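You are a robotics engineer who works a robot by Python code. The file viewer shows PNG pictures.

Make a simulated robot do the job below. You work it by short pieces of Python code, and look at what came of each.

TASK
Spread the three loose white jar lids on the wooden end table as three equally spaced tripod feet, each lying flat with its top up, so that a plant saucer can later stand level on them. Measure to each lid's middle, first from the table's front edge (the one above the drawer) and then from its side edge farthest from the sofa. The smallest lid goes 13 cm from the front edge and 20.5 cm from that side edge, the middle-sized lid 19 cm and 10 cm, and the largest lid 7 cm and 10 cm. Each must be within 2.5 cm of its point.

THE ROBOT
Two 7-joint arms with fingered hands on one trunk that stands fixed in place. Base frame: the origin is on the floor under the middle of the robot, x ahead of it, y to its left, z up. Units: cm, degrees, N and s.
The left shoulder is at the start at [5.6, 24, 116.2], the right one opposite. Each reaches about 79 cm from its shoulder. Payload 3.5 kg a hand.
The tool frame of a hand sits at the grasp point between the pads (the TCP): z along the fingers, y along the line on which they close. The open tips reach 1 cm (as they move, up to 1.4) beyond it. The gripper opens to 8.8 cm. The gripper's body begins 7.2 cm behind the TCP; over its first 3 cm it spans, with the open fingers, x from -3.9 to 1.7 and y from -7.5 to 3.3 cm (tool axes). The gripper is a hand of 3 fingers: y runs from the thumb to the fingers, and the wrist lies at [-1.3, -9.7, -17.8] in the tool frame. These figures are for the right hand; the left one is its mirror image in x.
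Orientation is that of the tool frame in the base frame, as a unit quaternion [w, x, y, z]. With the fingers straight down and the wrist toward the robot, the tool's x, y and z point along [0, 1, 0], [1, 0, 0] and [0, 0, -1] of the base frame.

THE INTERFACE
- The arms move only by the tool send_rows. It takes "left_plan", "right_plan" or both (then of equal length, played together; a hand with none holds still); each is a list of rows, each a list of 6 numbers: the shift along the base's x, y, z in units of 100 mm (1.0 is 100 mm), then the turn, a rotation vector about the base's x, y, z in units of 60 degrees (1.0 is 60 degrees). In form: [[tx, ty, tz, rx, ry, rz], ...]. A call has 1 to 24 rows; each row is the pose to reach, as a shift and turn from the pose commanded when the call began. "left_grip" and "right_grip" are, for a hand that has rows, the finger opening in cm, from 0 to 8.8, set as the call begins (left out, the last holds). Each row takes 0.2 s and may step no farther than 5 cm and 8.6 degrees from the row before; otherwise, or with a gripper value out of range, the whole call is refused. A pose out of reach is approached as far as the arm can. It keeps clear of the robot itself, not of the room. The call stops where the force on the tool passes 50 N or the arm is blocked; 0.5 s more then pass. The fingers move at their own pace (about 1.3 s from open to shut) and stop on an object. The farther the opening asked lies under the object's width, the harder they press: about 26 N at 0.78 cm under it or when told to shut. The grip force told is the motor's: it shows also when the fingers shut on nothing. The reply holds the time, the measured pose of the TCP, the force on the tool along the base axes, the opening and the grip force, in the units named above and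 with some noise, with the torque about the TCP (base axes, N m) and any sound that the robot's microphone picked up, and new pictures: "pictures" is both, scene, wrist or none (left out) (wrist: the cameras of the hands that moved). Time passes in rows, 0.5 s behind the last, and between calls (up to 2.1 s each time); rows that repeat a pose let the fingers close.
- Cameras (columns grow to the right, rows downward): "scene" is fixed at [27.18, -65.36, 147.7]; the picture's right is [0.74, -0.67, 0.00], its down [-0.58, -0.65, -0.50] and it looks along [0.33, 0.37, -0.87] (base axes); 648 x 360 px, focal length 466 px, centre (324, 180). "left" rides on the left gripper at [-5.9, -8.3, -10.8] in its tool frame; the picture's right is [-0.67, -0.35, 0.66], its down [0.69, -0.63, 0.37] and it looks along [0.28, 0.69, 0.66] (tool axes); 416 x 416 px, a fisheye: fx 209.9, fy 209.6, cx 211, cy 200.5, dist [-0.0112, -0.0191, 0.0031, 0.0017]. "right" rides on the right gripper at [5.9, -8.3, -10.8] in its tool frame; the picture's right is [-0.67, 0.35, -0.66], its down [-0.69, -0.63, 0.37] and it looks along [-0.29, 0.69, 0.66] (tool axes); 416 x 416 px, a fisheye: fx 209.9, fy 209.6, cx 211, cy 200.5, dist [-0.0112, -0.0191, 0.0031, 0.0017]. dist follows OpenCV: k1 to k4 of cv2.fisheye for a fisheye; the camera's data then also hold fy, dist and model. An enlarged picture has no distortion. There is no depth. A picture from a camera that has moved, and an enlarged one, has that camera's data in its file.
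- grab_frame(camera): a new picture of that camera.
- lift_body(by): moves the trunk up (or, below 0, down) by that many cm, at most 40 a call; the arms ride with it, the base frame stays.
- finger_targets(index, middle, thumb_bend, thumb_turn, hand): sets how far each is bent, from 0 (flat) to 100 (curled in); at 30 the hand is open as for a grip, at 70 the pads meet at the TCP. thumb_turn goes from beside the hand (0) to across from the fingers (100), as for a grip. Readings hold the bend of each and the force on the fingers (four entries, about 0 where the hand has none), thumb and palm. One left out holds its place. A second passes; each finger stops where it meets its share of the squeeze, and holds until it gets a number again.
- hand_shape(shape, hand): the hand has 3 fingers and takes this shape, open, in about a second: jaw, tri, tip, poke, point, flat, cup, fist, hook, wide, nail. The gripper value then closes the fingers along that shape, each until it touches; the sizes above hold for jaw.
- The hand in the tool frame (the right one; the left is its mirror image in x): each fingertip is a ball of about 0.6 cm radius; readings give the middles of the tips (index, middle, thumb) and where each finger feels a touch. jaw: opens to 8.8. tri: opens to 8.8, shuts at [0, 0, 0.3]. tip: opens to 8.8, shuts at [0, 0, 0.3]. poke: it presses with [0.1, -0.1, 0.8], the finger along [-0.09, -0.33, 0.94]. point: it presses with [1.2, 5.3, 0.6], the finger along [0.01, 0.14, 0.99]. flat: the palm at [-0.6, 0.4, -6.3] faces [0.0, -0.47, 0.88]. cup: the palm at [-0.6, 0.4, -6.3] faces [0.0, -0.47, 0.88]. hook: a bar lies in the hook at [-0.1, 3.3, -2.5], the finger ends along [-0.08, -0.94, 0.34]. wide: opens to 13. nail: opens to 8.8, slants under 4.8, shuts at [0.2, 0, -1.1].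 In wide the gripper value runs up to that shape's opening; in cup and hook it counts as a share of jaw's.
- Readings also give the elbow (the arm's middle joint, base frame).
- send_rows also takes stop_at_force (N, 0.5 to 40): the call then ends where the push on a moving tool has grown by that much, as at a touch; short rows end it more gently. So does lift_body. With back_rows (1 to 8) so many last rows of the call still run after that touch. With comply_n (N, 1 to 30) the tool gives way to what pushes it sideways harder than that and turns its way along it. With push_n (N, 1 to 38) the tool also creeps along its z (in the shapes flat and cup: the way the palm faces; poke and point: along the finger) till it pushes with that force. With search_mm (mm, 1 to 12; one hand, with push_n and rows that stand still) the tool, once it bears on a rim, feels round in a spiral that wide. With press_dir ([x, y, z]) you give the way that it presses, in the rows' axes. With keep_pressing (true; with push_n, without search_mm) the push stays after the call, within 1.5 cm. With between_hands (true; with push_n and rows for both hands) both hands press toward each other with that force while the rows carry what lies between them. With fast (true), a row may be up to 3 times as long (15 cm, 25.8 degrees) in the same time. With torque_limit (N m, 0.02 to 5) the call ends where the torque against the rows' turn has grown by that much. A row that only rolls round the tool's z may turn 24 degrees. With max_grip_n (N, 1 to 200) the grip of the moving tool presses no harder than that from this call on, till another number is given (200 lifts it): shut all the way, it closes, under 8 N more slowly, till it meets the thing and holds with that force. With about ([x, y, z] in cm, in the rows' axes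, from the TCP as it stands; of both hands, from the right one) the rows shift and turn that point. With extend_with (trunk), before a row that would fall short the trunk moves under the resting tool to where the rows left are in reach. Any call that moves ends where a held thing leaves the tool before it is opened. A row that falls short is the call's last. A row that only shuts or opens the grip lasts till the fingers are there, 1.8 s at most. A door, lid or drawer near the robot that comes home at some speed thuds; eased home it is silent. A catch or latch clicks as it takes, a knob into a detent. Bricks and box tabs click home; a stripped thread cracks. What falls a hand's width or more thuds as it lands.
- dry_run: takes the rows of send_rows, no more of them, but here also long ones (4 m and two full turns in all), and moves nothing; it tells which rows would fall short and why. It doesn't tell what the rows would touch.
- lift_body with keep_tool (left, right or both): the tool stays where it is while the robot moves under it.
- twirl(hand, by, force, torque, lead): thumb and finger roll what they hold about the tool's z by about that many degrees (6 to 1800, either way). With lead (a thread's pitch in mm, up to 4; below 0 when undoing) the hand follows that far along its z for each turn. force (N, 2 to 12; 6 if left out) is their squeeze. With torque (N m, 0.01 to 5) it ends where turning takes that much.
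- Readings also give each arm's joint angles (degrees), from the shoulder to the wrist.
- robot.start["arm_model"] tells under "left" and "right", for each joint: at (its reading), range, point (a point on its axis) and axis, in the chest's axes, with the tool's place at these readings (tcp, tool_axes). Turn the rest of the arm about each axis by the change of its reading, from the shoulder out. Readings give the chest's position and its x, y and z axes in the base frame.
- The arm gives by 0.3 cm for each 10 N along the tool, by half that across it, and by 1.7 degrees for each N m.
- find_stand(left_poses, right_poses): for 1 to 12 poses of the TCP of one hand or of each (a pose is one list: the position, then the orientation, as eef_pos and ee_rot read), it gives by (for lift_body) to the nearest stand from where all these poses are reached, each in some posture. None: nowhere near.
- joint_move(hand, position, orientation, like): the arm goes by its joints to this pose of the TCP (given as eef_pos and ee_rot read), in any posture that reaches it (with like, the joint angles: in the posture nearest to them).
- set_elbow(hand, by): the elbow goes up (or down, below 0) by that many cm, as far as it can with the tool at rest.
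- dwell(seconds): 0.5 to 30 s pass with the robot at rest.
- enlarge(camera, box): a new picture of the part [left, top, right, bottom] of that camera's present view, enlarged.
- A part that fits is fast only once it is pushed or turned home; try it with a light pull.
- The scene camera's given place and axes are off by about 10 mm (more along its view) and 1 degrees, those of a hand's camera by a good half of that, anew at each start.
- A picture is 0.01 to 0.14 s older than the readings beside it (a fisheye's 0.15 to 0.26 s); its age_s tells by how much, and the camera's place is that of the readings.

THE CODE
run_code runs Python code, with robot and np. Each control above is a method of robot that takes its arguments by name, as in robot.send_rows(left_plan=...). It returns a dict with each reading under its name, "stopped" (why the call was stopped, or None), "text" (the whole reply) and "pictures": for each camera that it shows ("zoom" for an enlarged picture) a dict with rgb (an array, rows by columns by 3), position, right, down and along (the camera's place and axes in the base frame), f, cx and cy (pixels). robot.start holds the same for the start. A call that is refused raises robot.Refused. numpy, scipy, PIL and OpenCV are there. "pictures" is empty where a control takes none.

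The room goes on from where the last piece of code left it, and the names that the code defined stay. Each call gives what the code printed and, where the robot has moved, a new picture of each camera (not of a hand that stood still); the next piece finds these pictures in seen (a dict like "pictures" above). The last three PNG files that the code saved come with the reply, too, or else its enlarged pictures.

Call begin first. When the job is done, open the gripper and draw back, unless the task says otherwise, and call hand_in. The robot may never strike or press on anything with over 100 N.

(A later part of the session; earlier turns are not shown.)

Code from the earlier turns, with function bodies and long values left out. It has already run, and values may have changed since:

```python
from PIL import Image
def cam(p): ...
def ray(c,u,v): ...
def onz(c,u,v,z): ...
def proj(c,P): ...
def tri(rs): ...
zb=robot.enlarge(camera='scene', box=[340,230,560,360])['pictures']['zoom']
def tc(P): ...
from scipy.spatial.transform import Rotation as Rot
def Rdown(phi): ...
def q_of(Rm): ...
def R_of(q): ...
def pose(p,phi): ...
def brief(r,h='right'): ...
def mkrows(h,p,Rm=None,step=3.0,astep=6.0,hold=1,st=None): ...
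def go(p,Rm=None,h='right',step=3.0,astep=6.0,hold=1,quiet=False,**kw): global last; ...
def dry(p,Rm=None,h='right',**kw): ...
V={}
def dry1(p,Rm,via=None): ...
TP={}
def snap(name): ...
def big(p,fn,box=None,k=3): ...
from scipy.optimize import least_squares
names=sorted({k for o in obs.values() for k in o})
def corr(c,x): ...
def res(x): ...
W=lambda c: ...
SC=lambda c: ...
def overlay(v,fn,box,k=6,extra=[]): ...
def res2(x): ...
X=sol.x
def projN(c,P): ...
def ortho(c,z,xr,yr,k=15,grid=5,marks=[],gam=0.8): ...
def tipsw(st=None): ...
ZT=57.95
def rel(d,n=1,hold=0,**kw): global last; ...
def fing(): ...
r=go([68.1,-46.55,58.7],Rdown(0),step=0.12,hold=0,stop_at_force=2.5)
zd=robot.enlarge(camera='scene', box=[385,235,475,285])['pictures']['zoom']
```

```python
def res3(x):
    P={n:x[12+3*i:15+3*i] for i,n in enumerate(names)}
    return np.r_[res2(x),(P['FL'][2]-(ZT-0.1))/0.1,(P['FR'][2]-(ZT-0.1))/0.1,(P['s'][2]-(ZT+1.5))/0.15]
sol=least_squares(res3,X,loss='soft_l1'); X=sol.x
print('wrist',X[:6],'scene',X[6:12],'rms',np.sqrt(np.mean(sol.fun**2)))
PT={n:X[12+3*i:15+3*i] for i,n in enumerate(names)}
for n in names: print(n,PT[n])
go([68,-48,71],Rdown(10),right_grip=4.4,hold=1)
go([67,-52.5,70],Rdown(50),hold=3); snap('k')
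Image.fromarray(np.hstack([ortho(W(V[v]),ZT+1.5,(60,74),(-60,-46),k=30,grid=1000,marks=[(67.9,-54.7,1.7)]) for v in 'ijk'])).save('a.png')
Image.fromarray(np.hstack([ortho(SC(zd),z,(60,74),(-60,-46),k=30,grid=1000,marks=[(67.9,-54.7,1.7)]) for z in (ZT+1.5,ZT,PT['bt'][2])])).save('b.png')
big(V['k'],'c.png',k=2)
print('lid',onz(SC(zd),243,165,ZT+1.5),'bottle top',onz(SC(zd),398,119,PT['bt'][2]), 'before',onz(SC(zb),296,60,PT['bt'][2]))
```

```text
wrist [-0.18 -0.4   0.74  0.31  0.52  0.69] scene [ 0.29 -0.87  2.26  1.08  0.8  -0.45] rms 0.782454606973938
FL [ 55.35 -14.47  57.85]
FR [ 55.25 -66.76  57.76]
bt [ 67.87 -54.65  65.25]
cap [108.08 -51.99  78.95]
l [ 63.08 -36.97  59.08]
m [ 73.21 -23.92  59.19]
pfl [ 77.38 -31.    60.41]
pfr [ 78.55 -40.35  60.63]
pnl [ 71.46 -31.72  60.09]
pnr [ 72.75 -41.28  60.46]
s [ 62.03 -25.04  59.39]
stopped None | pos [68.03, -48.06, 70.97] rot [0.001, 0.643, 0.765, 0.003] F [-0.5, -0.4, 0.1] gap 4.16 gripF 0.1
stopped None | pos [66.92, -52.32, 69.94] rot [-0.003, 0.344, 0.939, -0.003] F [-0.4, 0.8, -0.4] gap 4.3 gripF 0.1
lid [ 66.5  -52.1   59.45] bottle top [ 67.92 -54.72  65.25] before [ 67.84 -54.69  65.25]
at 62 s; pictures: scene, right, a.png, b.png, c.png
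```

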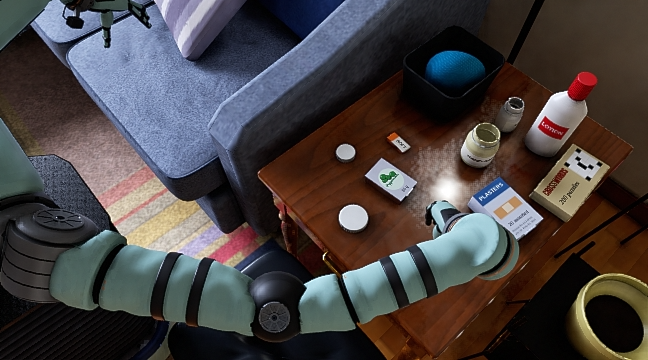

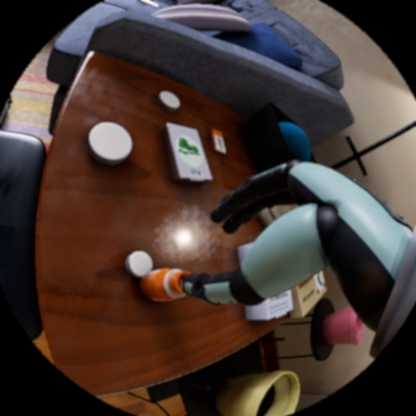

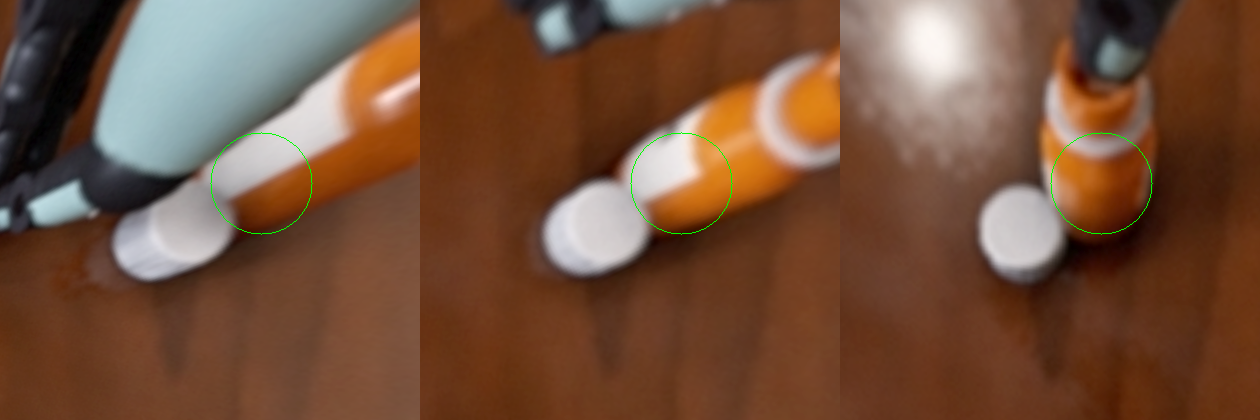

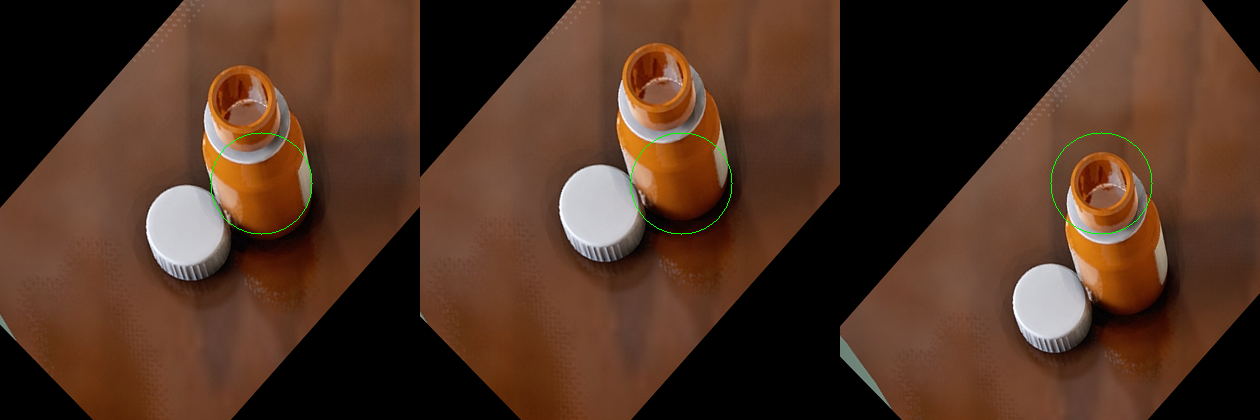

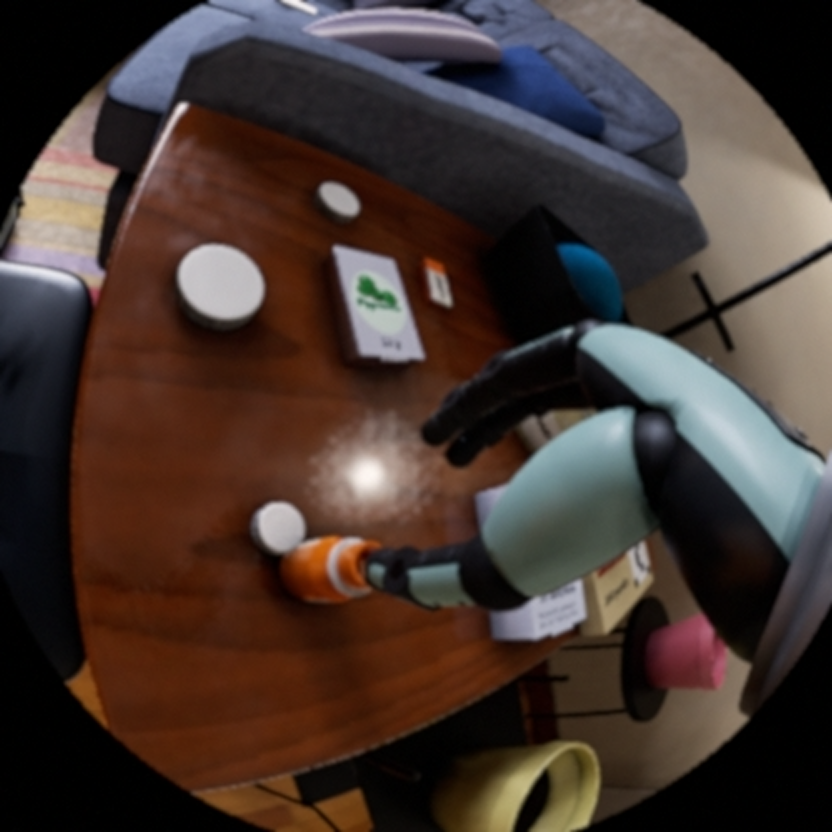

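```python
def Rtilt(phi,t): return Rdown(phi)@Rot.from_euler('y',-t,degrees=True).as_matrix()
Rg=Rtilt(38,17); print('back dir',-Rg[:,2])
lid=np.array([66.45,-52.1]); R0=Rdown(38)
pg=lid+0.2*R0[:2,0]+0.1*R0[:2,1]; print(pg)
print(dry1([*pg,59.2],Rg))
go([*(pg+1.5*R0[:2,0]),69],Rg,hold=1)
go([*(pg+0.8*R0[:2,0]),64],Rg,step=1,hold=1,stop_at_force=3)
go([*(pg+0.2*R0[:2,0]),61.5],Rg,step=0.7,hold=3,stop_at_force=3); snap('l'); fing(); print(tipsw())
big(V['l'],'a.png',[130,170,310,350],5)
ze=robot.enlarge(camera='scene', box=[365,215,495,290])['pictures']['zoom']; Image.fromarray(ze['rgb']).save('b.png')
```

```text
back dir [-0.18  0.23  0.96]
[ 66.41 -51.88]
every row is in reach
right fingertips at the last pose, as now bent (base frame): [[68.5, -50.0, 58.8], [69.3, -51.0, 59.2], [64.3, -53.9, 58.9]]
stopped None | pos [65.48, -51.01, 69.2] rot [0.134, 0.433, 0.889, -0.065] F [0.7, 0.4, -0.2] gap 4.3 gripF 0.1
stopped None | pos [65.88, -51.08, 63.74] rot [0.134, 0.433, 0.889, -0.065] F [-0.6, -0.2, -0.2] gap 4.3 gripF 0.0
stopped None | pos [66.28, -51.83, 61.54] rot [0.134, 0.433, 0.889, -0.065] F [-0.1, 0.3, -0.3] gap 4.3 gripF 0.0
 tips [[0.46, 2.78, 0.36], [-0.94, 2.76, 0.34], [0.04, -2.88, 0.27]] ff [0.0, 0.0, 0.0, 0.0, 0.0, 0.1] touch None
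[[ 68.26 -49.85  61.06]
 [ 69.07 -50.91  61.49]
 [ 64.04 -53.64  61.27]]
at 68 s; pictures: scene, right, a.png, b.png
```

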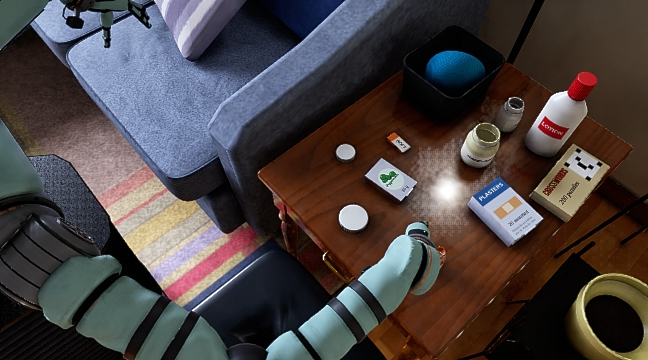

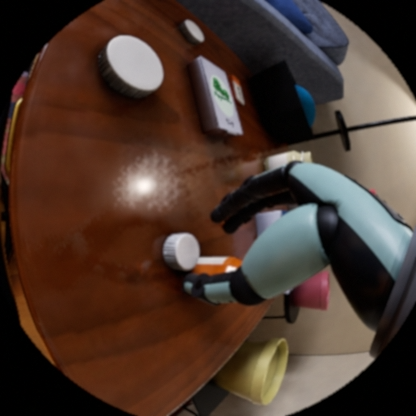

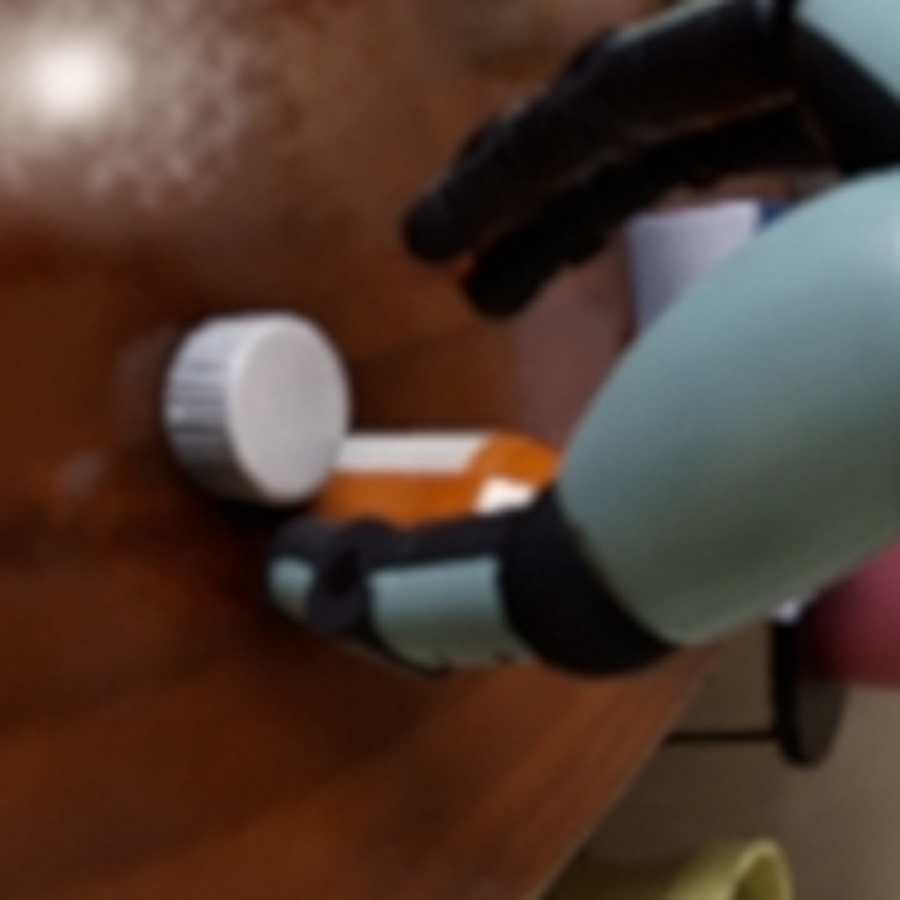

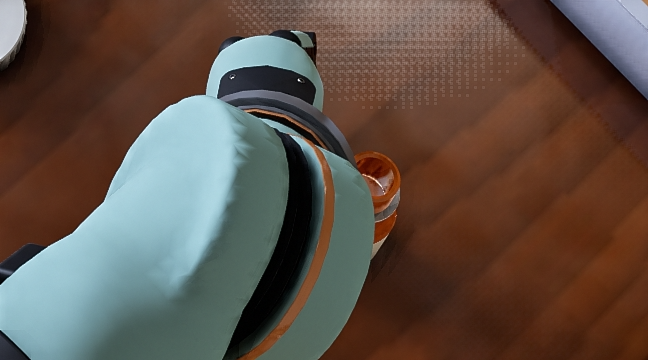

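```python
print('lid now',onz(W(V['l']),187.4,252,ZT+1.5), 'first grasp view',onz(W(V['g']),215,249,ZT+1.5),TP['g'][0])
print('bottle top',onz(SC(ze),377,177,PT['bt'][2]))
go([*pg,59.9],Rg,step=0.4,hold=1,stop_at_force=2.5)
go([*pg,58.8],Rg,step=0.1,hold=0,stop_at_force=2); fing(); print(tipsw())
snap('m'); big(V['m'],'a.png',[130,170,310,350],5)
ze=robot.enlarge(camera='scene', box=[365,215,495,290])['pictures']['zoom']; Image.fromarray(ze['rgb']).save('b.png')
```

```text
lid now [ 66.4  -52.21  59.45] first grasp view [ 62.26 -25.24  59.45] [ 62.15 -24.9   59.18]
bottle top [ 67.97 -54.86  65.25]
stopped None | pos [66.54, -51.78, 59.88] rot [0.128, 0.434, 0.889, -0.064] F [0.6, -0.1, -0.2] gap 4.3 gripF 0.0
stopped stopped in row 11 (right hand): the force on the tool changed by as much as was asked; the commanded pose now lies on the row's line, as far along as the tool got | pos [66.44, -51.69, 59.16] rot [0.132, 0.432, 0.89, -0.064] F [-0.7, -0.6, 0.5] gap 4.46 gripF 0.1
 tips [[0.46, 2.78, 0.36], [-0.94, 2.76, 0.34], [0.04, -2.88, 0.27]] ff [0.7, 0.0, 0.0, 0.1, 0.0, 0.0] touch [[0.83, 2.96, 1.02], None, None]
[[ 68.42 -49.71  58.68]
 [ 69.23 -50.77  59.11]
 [ 64.2  -53.5   58.89]]
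at 72 s; pictures: scene, right, a.png, b.png
```

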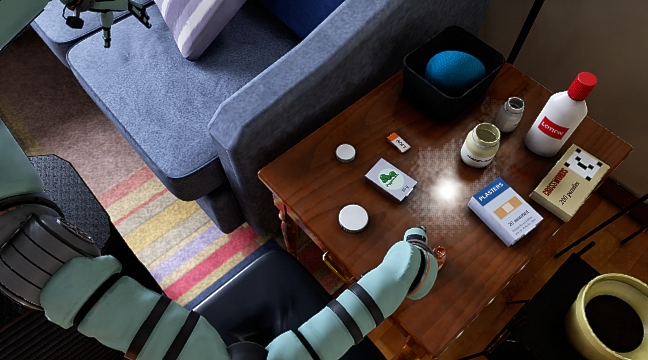

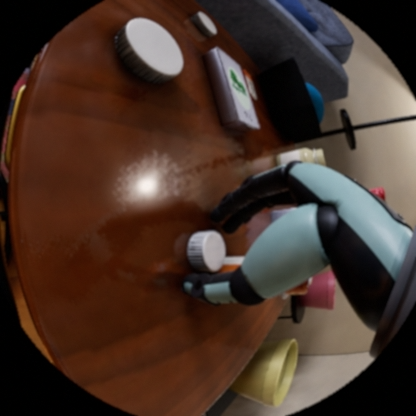

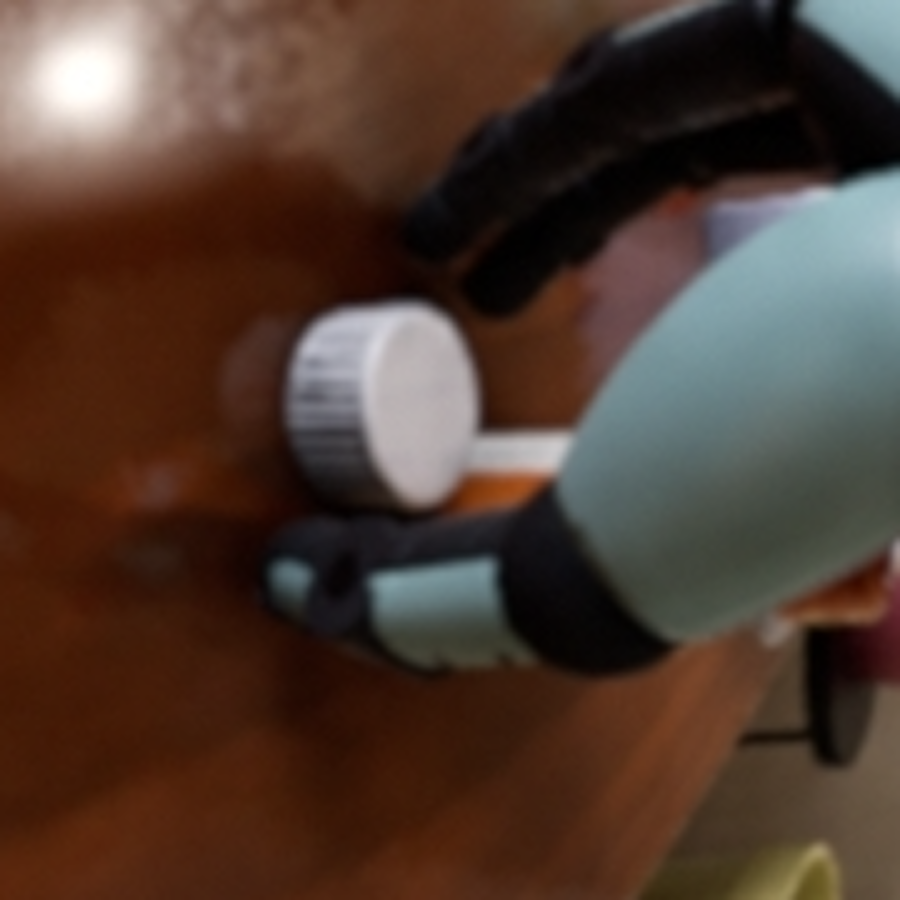

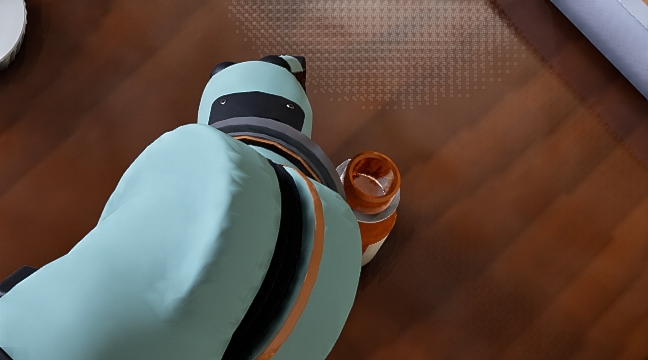

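```python
rel([-0.05,-0.08,0.08],hold=1)
rel([0,0,0],hold=7,right_grip=1.8,max_grip_n=5); fing()
snap('n'); big(V['n'],'a.png',[130,170,310,350],5)
```

```text
stopped None | pos [66.4, -51.89, 59.26] rot [0.135, 0.432, 0.889, -0.066] F [-0.5, -0.7, -0.4] gap 4.47 gripF 0.1
stopped None | pos [66.41, -51.88, 59.27] rot [0.135, 0.432, 0.889, -0.066] F [0.0, -0.1, 0.2] gap 2.46 gripF 4.9
 tips [[0.46, 1.68, 0.33], [-0.86, 1.72, 0.3], [-0.03, -1.73, 0.24]] ff [2.8, 1.4, 0.0, 0.0, 4.1, 0.0] touch [[0.34, 1.28, 0.31], [-0.75, 1.29, 0.19], [-0.02, -1.3, 0.22]]
at 75 s; pictures: scene, right, a.png
```

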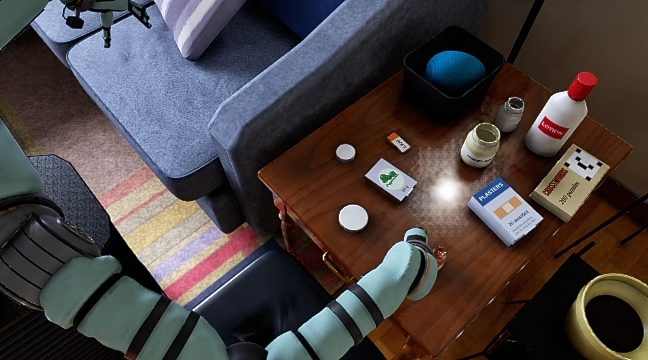

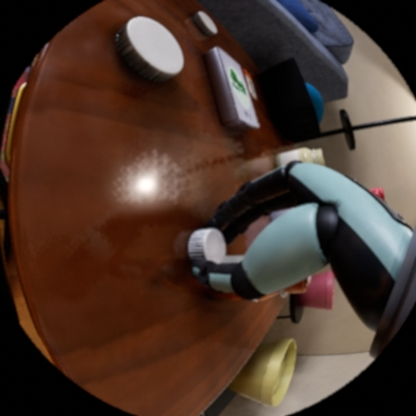

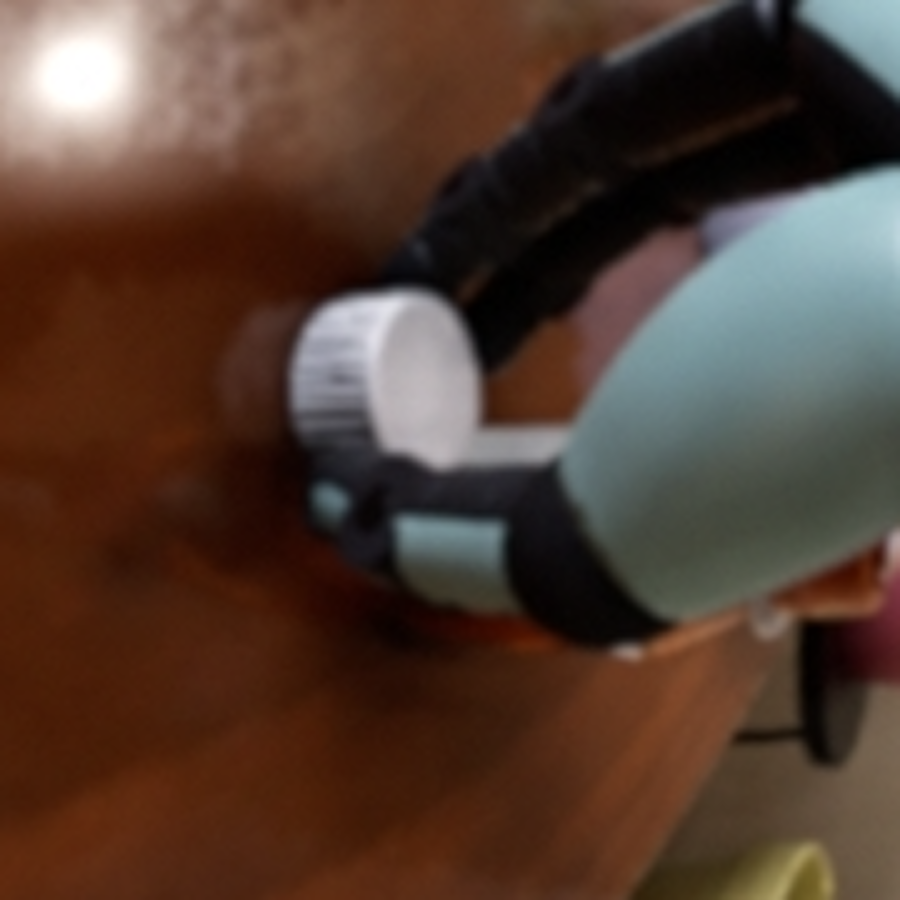

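```python
d=np.array([67.9-66.41,-46.5+51.88])
rows=[[-0.2,0.35,0.05],[-0.35,0.8,0.3]]
a=np.array(rows[-1]); b=np.array([*d,0.3])
rows+=[list(a+(b-a)*(i+1)/6) for i in range(6)]+[[*d,0.3],[*d,0.15],[*d,0.05],[*d,0.05]]
last=robot.send_rows(right_plan=[[float(x)/10 for x in r_]+[0,0,0] for r_ in rows]); brief(last); fing()
if last['stopped'] is None:
    rel([0,0,0],hold=4,right_grip=4.6); fing()
snap('o'); big(V['o'],'a.png',[130,170,310,350],5)
```

```text
stopped None | pos [67.94, -46.54, 59.36] rot [0.135, 0.432, 0.889, -0.066] F [-0.1, -0.1, 0.3] gap 2.46 gripF 5.0
 tips [[0.46, 1.68, 0.33], [-0.86, 1.72, 0.3], [-0.03, -1.73, 0.24]] ff [2.9, 1.5, 0.1, 0.0, 4.1, 0.0] touch [[0.27, 1.25, 0.27], [-0.71, 1.29, 0.19], [0.07, -1.29, 0.18]]
stopped None | pos [67.93, -46.55, 59.36] rot [0.135, 0.432, 0.889, -0.066] F [-0.4, 0.4, 0.1] gap 4.4 gripF 0.1
 tips [[0.52, 2.88, 0.38], [-0.9, 2.97, 0.31], [0.04, -2.89, 0.13]] ff [0.0, 0.1, 0.0, 0.1, 0.0, 0.0] touch None
at 80 s; pictures: scene, right, a.png
```

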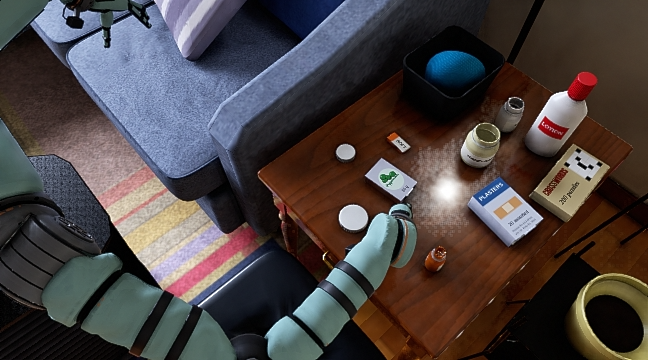

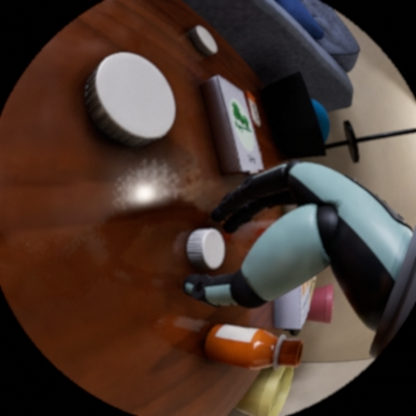

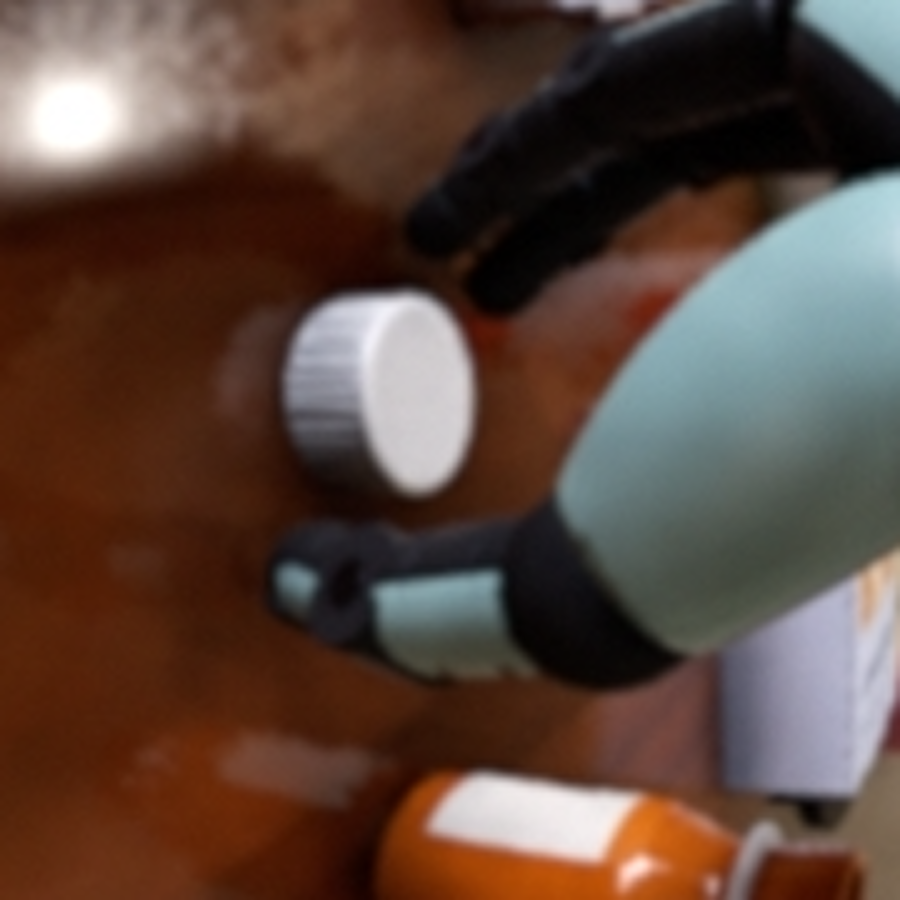

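```python
rel([0,0,4],n=4); rel([0,0,6],n=3)
go([73.2,-24,69],Rdown(10),right_grip=6.4,hold=1)
go([73.2,-23.85,62.5],Rdown(10),step=1.5,hold=3); snap('p'); fing()
Image.fromarray(ortho(W(V['p']),ZT+1.45,(66,80),(-31,-17),k=40,grid=1,marks=[(*PT['m'][:2],2.2)])).save('a.png')
zf=robot.enlarge(camera='scene', box=[350,180,510,290])['pictures']['zoom']; Image.fromarray(zf['rgb']).save('b.png')
```

```text
stopped None | pos [68.0, -46.31, 63.23] rot [0.135, 0.432, 0.889, -0.066] F [-0.4, -0.6, 0.4] gap 4.4 gripF 0.0
stopped None | pos [67.98, -46.58, 69.3] rot [0.135, 0.432, 0.889, -0.066] F [0.3, -0.1, 0.1] gap 4.4 gripF 0.0
stopped None | pos [73.02, -24.01, 69.05] rot [0.002, 0.643, 0.766, 0.0] F [0.3, -0.5, 0.5] gap 6.21 gripF 0.1
stopped None | pos [73.2, -23.95, 62.32] rot [-0.004, 0.642, 0.766, -0.002] F [0.4, 0.5, -0.3] gap 6.21 gripF 0.1
 tips [[0.54, 3.71, 0.28], [-0.77, 3.86, 0.31], [-0.01, -3.94, 0.24]] ff [0.1, 0.0, 0.0, 0.1, 0.0, 0.1] touch None
at 87 s; pictures: scene, right, a.png, b.png
```

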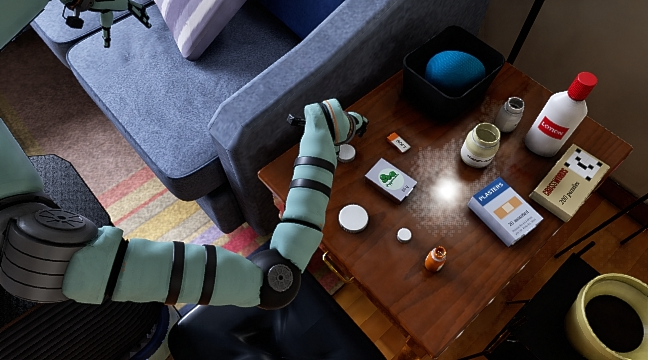

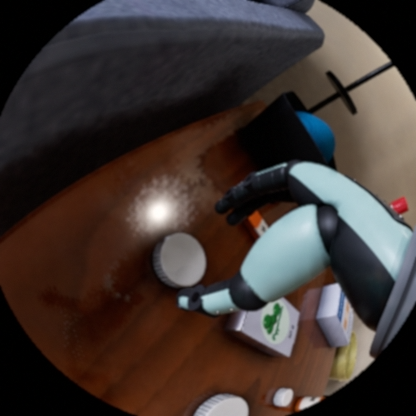

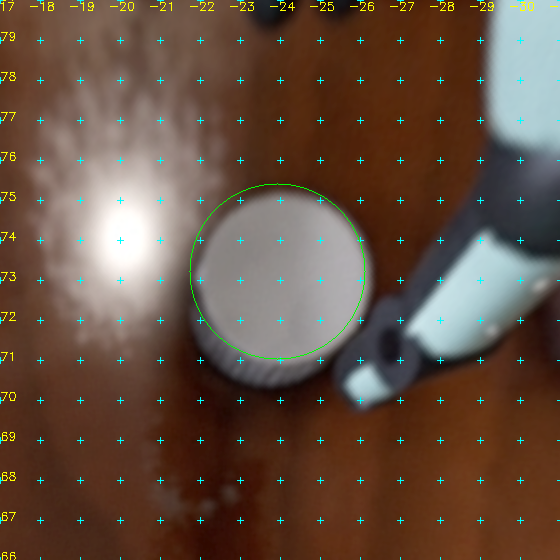

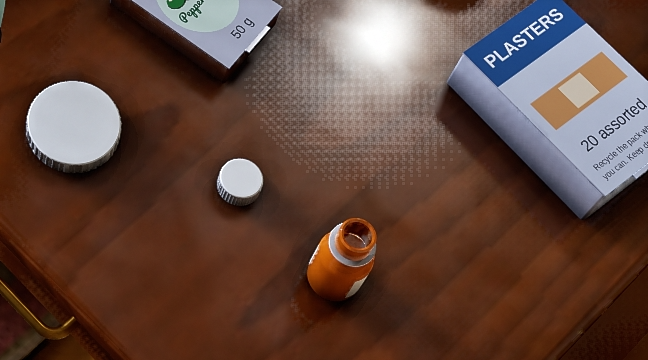

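```python
print('small',onz(SC(zf),240,178,ZT+1.5))
go([73.1,-23.9,59.8],Rdown(10),step=0.8,hold=1,stop_at_force=3.5)
go([73.1,-23.9,58.6],Rdown(10),step=0.1,hold=0,stop_at_force=2); fing()
if last['right_eef_pos'][2]<59.2:
    rel([0,0,0.15],hold=1)
    rel([0,0,0],hold=8,right_grip=3.3,max_grip_n=5); fing()
snap('q'); big(V['q'],'a.png',[130,170,310,350],5)
```

```text
small [ 68.08 -46.72  59.45]
stopped None | pos [73.34, -23.79, 60.0] rot [0.002, 0.643, 0.766, 0.003] F [0.6, 0.7, -0.5] gap 6.21 gripF 0.0
stopped stopped in row 13 (right hand): the force on the tool changed by as much as was asked; the commanded pose now lies on the row's line, as far along as the tool got | pos [72.93, -23.81, 58.99] rot [0.002, 0.642, 0.766, 0.003] F [0.0, 0.1, -0.5] gap 6.16 gripF 0.1
 tips [[0.54, 3.71, 0.28], [-0.77, 3.86, 0.31], [-0.01, -3.94, 0.24]] ff [0.0, 0.1, 0.0, 0.0, 0.0, 0.1] touch None
stopped None | pos [73.02, -23.92, 59.1] rot [0.001, 0.642, 0.766, 0.004] F [-0.3, -0.3, -0.3] gap 6.16 gripF 0.0
stopped None | pos [73.01, -23.93, 59.09] rot [0.001, 0.642, 0.766, 0.004] F [0.1, -0.9, -0.2] gap 3.75 gripF 4.9
 tips [[0.52, 2.39, 0.36], [-0.86, 2.41, 0.24], [-0.05, -2.55, 0.18]] ff [3.1, 1.5, 0.0, 0.0, 4.5, 0.0] touch [[0.4, 2.01, 0.38], [-0.86, 2.03, 0.26], [0.04, -2.09, 0.19]]
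at 94 s; pictures: scene, right, a.png
```

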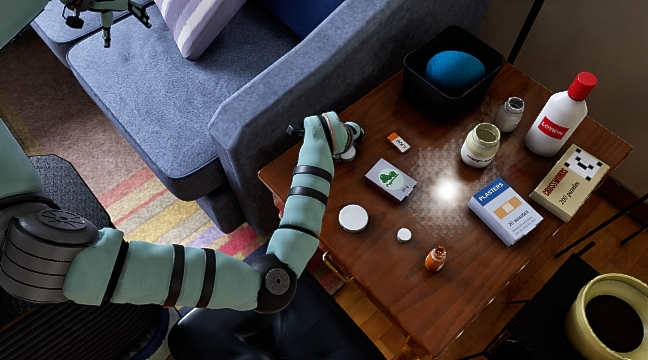

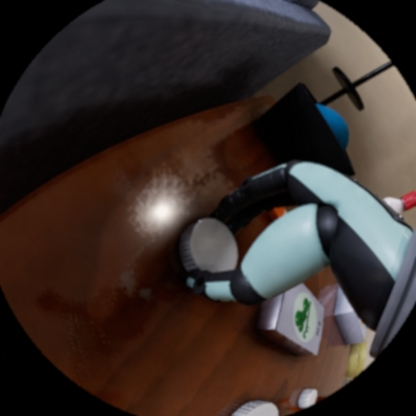

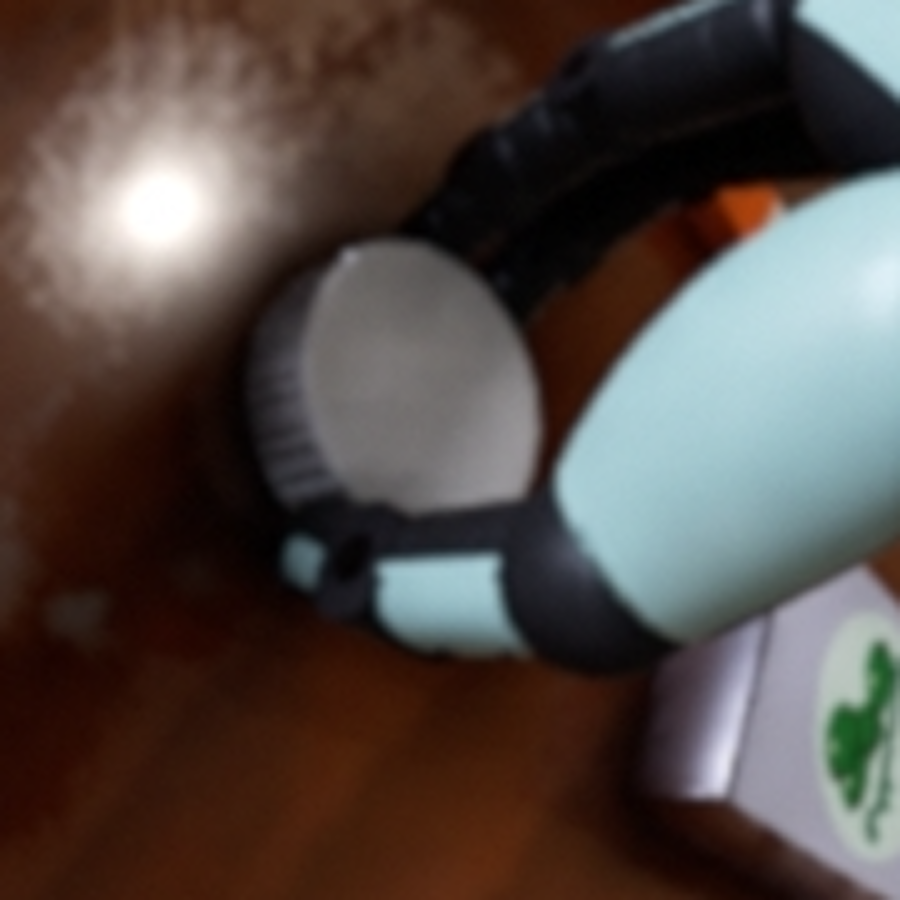

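```python
zg=59.09
rel([0,0,2.4],n=4,hold=1); fing()
go([73,-24,69],Rdown(10),step=2,hold=0)
go([74.2,-44,69],Rdown(-40),step=2,astep=4,hold=0); print(last['right_elbow'])
go([74.3,-57.1,69],Rdown(-90),step=2,astep=4,hold=3); fing(); print(last['right_elbow'],last['right_joint angles'])
snap('r')
print(robot.dry_run(right_plan=mkrows('right',[74.3,-57.1,zg],Rdown(-90),step=1,hold=0))['text'])
```

```text
stopped None | pos [73.04, -23.83, 61.51] rot [0.001, 0.642, 0.766, 0.004] F [-0.4, -0.1, -0.6] gap 3.67 gripF 5.3
 tips [[0.52, 2.39, 0.36], [-0.86, 2.41, 0.24], [-0.12, -2.59, 0.33]] ff [2.8, 1.3, 0.0, 0.1, 4.1, 0.0] touch [[0.42, 1.95, 0.33], [-0.81, 2.07, 0.3], [0.05, -2.04, 0.18]]
stopped None | pos [73.05, -23.89, 69.08] rot [0.001, 0.644, 0.765, -0.006] F [0.4, -1.0, 0.2] gap 3.6 gripF 5.2
stopped None | pos [74.02, -44.27, 68.86] rot [0.001, 0.908, 0.419, 0.003] F [-0.1, 0.0, 0.7] gap 3.67 gripF 4.9
[37.83, -45.34, 81.0]
stopped None | pos [74.79, -56.4, 68.92] rot [0.003, 1.0, 0.028, -0.001] F [-0.4, -0.2, -0.1] gap 3.67 gripF 5.4
  !! right hand out of reach, approached as far as the arm can: row 13 (row 13: the arm is stretched; short by 0.7 cm and 3.0 degrees)
 tips [[0.5, 2.47, 0.42], [-0.86, 2.41, 0.24], [-0.05, -2.49, 0.2]] ff [3.4, 1.4, 0.0, 0.0, 4.4, 0.0] touch [[0.38, 1.93, 0.3], [-0.66, 1.97, 0.39], [-0.02, -2.12, 0.22]]
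[46.29, -35.26, 87.57] [105.0, 50.4, -35.3, 10.2, 48.7, -92.4, 99.2]
right hand would fall short: row 4, 5, 6, 7, 8, 9, 10 (row 4: the arm is stretched; short by 1.2 cm and 1.0 degrees; no clear posture reaches the last pose from here; it does with the tool turned by [0.0, -30.0, 0.0] degrees about the base axes; with extend_with the robot looks for a place from which the rows are in reach)
right fingertips at the last pose, as now bent (base frame): [[74.4, -59.3, 58.9], [73.0, -59.3, 59.0], [73.9, -54.4, 59.1]]
at 103 s; pictures: scene, right
```

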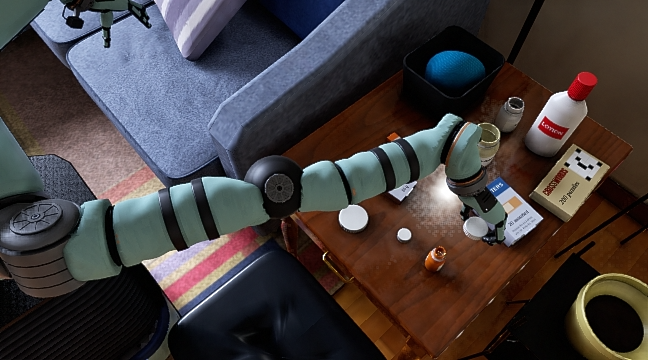

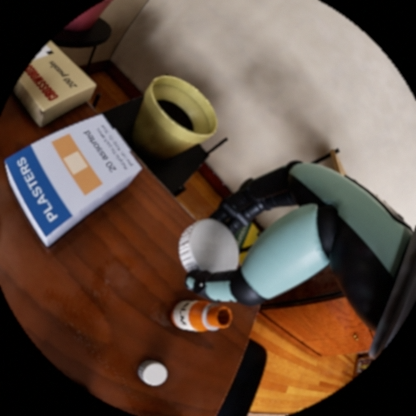

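```python
bot=np.array([67.92,-54.75])
def dry2(p,Rm,ztop=69):
    p0=np.array(last['right_eef_pos']);R0=R_of(last['right_ee_rot'])
    rv=Rot.from_matrix(Rm@R0.T).as_rotvec(degrees=True)
    rows=[[float(a) for a in np.r_[(np.array([p[0],p[1],z])-p0)/10,rv/60]] for z in np.linspace(ztop,p[2],6)]
    return robot.dry_run(right_plan=rows)['text'].split('\n')[0]
for phi in [-84,-80,-76,-72,-68]:
    p=np.array([74.2,-57.2,58.9]); Rm=Rdown(phi)
    print(phi,'bottle in tool',Rm[:2,:2].T@(bot-p[:2]),dry2(p,Rm))
```

```text
-84 bottle in tool [-5.99 -3.09] right hand would fall short: row 6 (row 6: the arm is stretched; short by 1.0 cm and 0.0 degrees; no clear posture reaches the last pose from here; it does with the tool turned by [3.0, -30.0, 0.0] degrees about the base axes; with extend_with the robot looks for a place from which the rows are in reach)
-80 bottle in tool [-5.76 -3.5 ] every row is in reach
-76 bottle in tool [-5.5 -3.9] every row is in reach
-72 bottle in tool [-5.22 -4.27] every row is in reach
-68 bottle in tool [-4.9  -4.62] every row is in reach
at 103 s; pictures: scene
```

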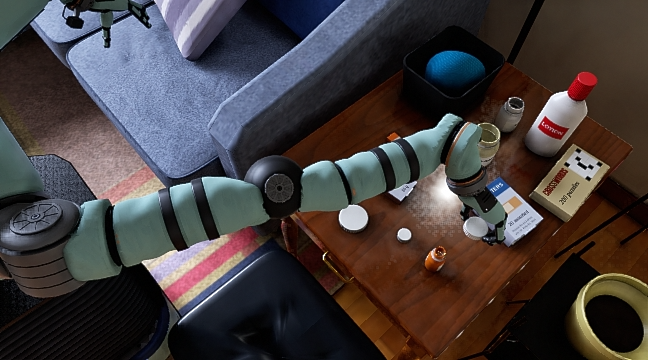

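```python
go([74.2,-57.2,69],Rdown(-74),step=1,astep=3,hold=2); print(last['right_joint angles'])
go([74.2,-57.2,63.5],Rdown(-74),step=0.7,hold=2); print(last['right_joint angles'])
go([74.2,-57.2,60.6],Rdown(-74),step=0.5,hold=3,stop_at_force=3.5); fing(); print(last['right_joint angles'])
snap('s')
zg1=robot.enlarge(camera='scene', box=[380,170,560,290])['pictures']['zoom']; Image.fromarray(zg1['rgb']).save('b.png')
```

```text
stopped None | pos [73.83, -57.07, 69.27] rot [-0.002, 0.99, 0.14, 0.0] F [0.1, -0.3, 0.1] gap 3.7 gripF 4.8
[88.5, 62.5, -30.5, 42.0, 61.0, -100.5, 98.0]
stopped None | pos [74.12, -57.11, 63.45] rot [-0.003, 0.99, 0.14, 0.0] F [0.6, -0.4, -0.1] gap 3.69 gripF 3.4
[86.4, 58.3, -32.5, 35.2, 56.3, -90.1, 95.5]
stopped None | pos [74.31, -57.33, 60.52] rot [0.0, 0.99, 0.14, 0.003] F [0.8, 1.1, -0.2] gap 3.76 gripF 3.3
 tips [[0.48, 2.44, 0.32], [-0.86, 2.45, 0.32], [-0.08, -2.58, 0.2]] ff [2.3, 0.7, 0.0, 0.1, 3.0, 0.1] touch [[0.29, 2.06, 0.25], [-0.7, 1.99, 0.28], [0.03, -2.06, 0.22]]
[86.1, 55.9, -33.8, 30.3, 53.5, -83.8, 93.7]
at 110 s; pictures: scene, right, b.png
```

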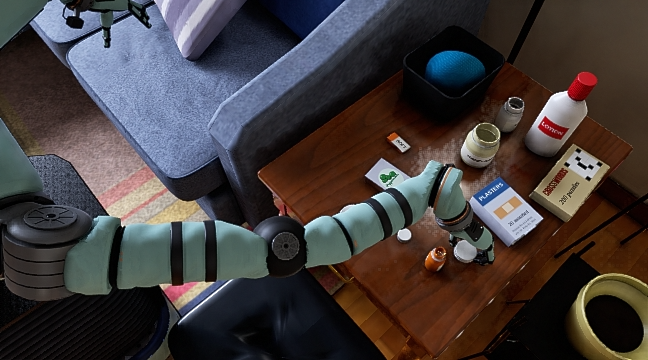

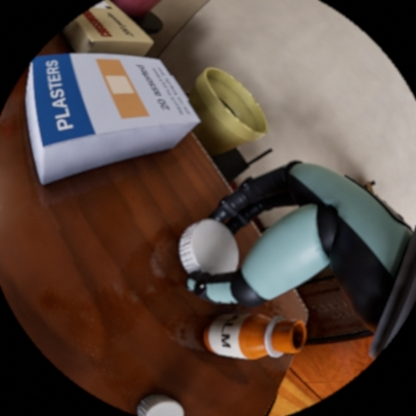

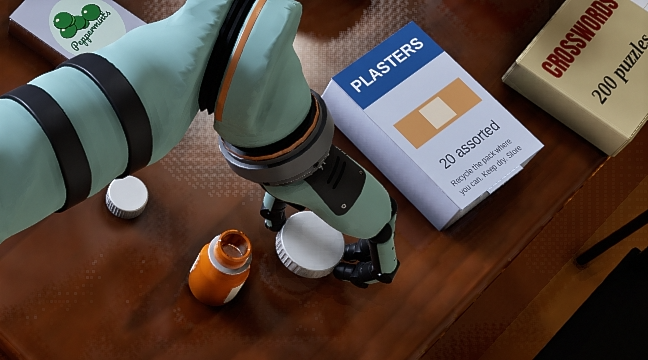

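```python
zs=[robot.dwell(seconds=0.5)['right_eef_pos'][2] for i in range(2)]+[last['right_eef_pos'][2]]; print(zs)
dz=zg+0.06-np.mean(zs)
rel([-0.1,0.1,dz],n=7,hold=1); fing()
if last['stopped'] is None:
    rel([0,0,0],hold=4,right_grip=5.6); fing()
snap('t')
zg1=robot.enlarge(camera='scene', box=[380,170,560,290])['pictures']['zoom']; Image.fromarray(zg1['rgb']).save('b.png')
```

```text
[60.52, 60.52, 60.52]
stopped None | pos [74.14, -57.17, 59.18] rot [0.0, 0.99, 0.14, 0.002] F [-0.7, -0.1, 0.1] gap 3.69 gripF 3.5
 tips [[0.48, 2.44, 0.32], [-0.86, 2.45, 0.32], [-0.04, -2.56, 0.23]] ff [2.4, 0.7, 0.0, 0.1, 3.3, 0.0] touch [[0.38, 2.02, 0.29], [-0.76, 2.07, 0.26], [0.01, -2.09, 0.16]]
stopped None | pos [74.14, -57.18, 59.19] rot [0.0, 0.99, 0.14, 0.003] F [0.6, 0.5, 0.2] gap 5.42 gripF 0.0
 tips [[0.52, 3.38, 0.37], [-0.84, 3.38, 0.3], [0.0, -3.49, 0.31]] ff [0.0, 0.0, 0.0, 0.1, 0.0, 0.0] touch None
at 114 s; pictures: scene, right, b.png
```

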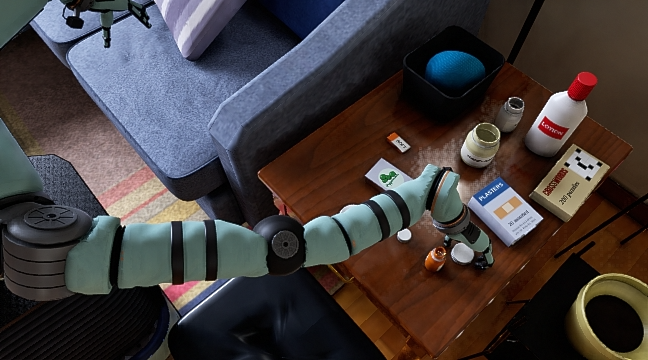

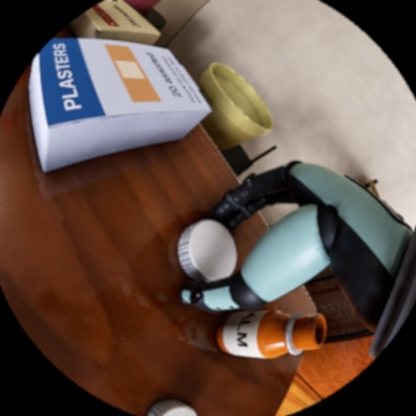

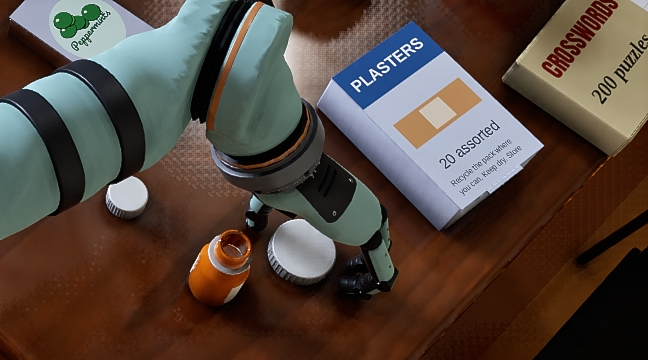

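```python
rel([0,0,3],n=5); rel([0,0,8],n=6)
go([63.05,-37,70],Rdown(-30),step=2.5,astep=5,right_grip=8.5,hold=1)
go([63.05,-36.9,62.5],Rdown(-30),step=1.5,hold=3); snap('u'); fing()
Image.fromarray(ortho(W(V['u']),ZT+1.3,(56,70),(-44,-30),k=40,grid=1,marks=[(*PT['l'][:2],3.15)])).save('a.png')
```

```text
stopped None | pos [74.2, -57.18, 62.21] rot [0.0, 0.99, 0.14, 0.003] F [-0.1, -0.8, 0.2] gap 5.42 gripF 0.0
stopped None | pos [74.16, -57.16, 70.16] rot [0.0, 0.99, 0.14, 0.003] F [0.0, -0.1, -0.1] gap 5.45 gripF 0.1
stopped None | pos [63.0, -36.83, 69.97] rot [0.004, 0.867, 0.498, 0.001] F [0.7, 0.2, 0.2] gap 8.0 gripF 0.1
stopped None | pos [63.08, -37.03, 62.58] rot [-0.001, 0.867, 0.498, -0.001] F [-0.6, 0.1, -0.5] gap 8.0 gripF 0.1
 tips [[0.49, 4.74, 0.11], [-0.84, 4.83, 0.28], [0.04, -4.94, 0.16]] ff [0.1, 0.1, 0.1, 0.0, 0.1, 0.0] touch None
at 122 s; pictures: scene, right, a.png
```

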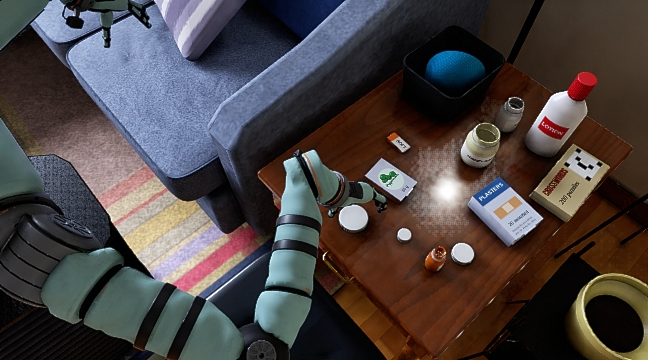

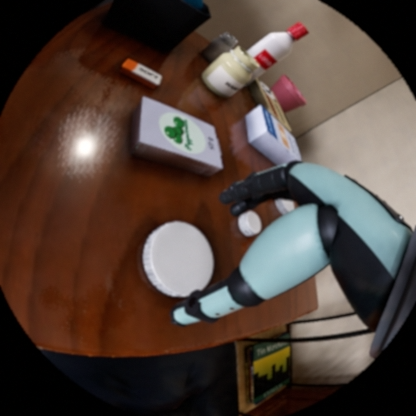

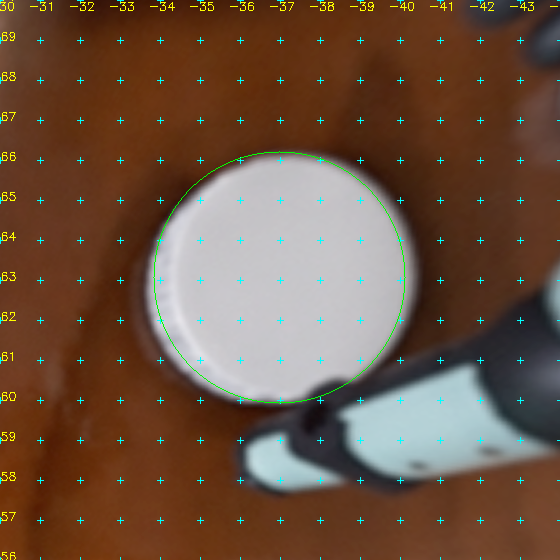

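```python
go([63.12,-37.02,59.8],Rdown(-30),step=0.8,hold=1,stop_at_force=3.5)
go([63.12,-37.02,58.6],Rdown(-30),step=0.1,hold=0,stop_at_force=2.5); fing()
z=last['right_eef_pos'][2]
if z<59.15:
    rel([0,0,59.08-z],hold=1)
    rel([0,0,0],hold=8,right_grip=5.2,max_grip_n=6); fing()
snap('v'); big(V['v'],'a.png',[130,170,310,350],5)
```

```text
stopped None | pos [63.01, -37.07, 59.85] rot [-0.001, 0.865, 0.503, -0.003] F [0.0, -0.7, 1.0] gap 8.0 gripF 0.0
stopped stopped in row 12 (right hand): the force on the tool changed by as much as was asked; the commanded pose now lies on the row's line, as far along as the tool got | pos [63.28, -36.9, 58.96] rot [0.004, 0.867, 0.499, 0.003] F [-0.4, -0.3, 2.1] gap 8.0 gripF 0.1
 tips [[0.49, 4.74, 0.11], [-0.85, 4.85, 0.31], [0.04, -4.94, 0.16]] ff [0.0, 1.5, 0.1, 0.1, 0.1, 0.1] touch [None, [-0.86, 5.12, 0.95], None]
stopped None | pos [63.1, -37.03, 59.01] rot [0.003, 0.867, 0.498, 0.002] F [-0.5, 0.3, -0.1] gap 7.97 gripF 0.0
stopped None | pos [63.1, -37.04, 59.02] rot [0.003, 0.867, 0.498, 0.002] F [0.5, 0.4, 0.2] gap 5.52 gripF 6.3
 tips [[0.58, 3.22, 0.28], [-0.87, 3.39, 0.3], [-0.02, -3.31, 0.26]] ff [4.0, 1.1, 0.0, 0.1, 5.0, 0.1] touch [[0.45, 3.0, 0.34], [-0.9, 2.97, 0.37], [-0.1, -2.86, 0.24]]
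at 130 s; pictures: scene, right, a.png
```

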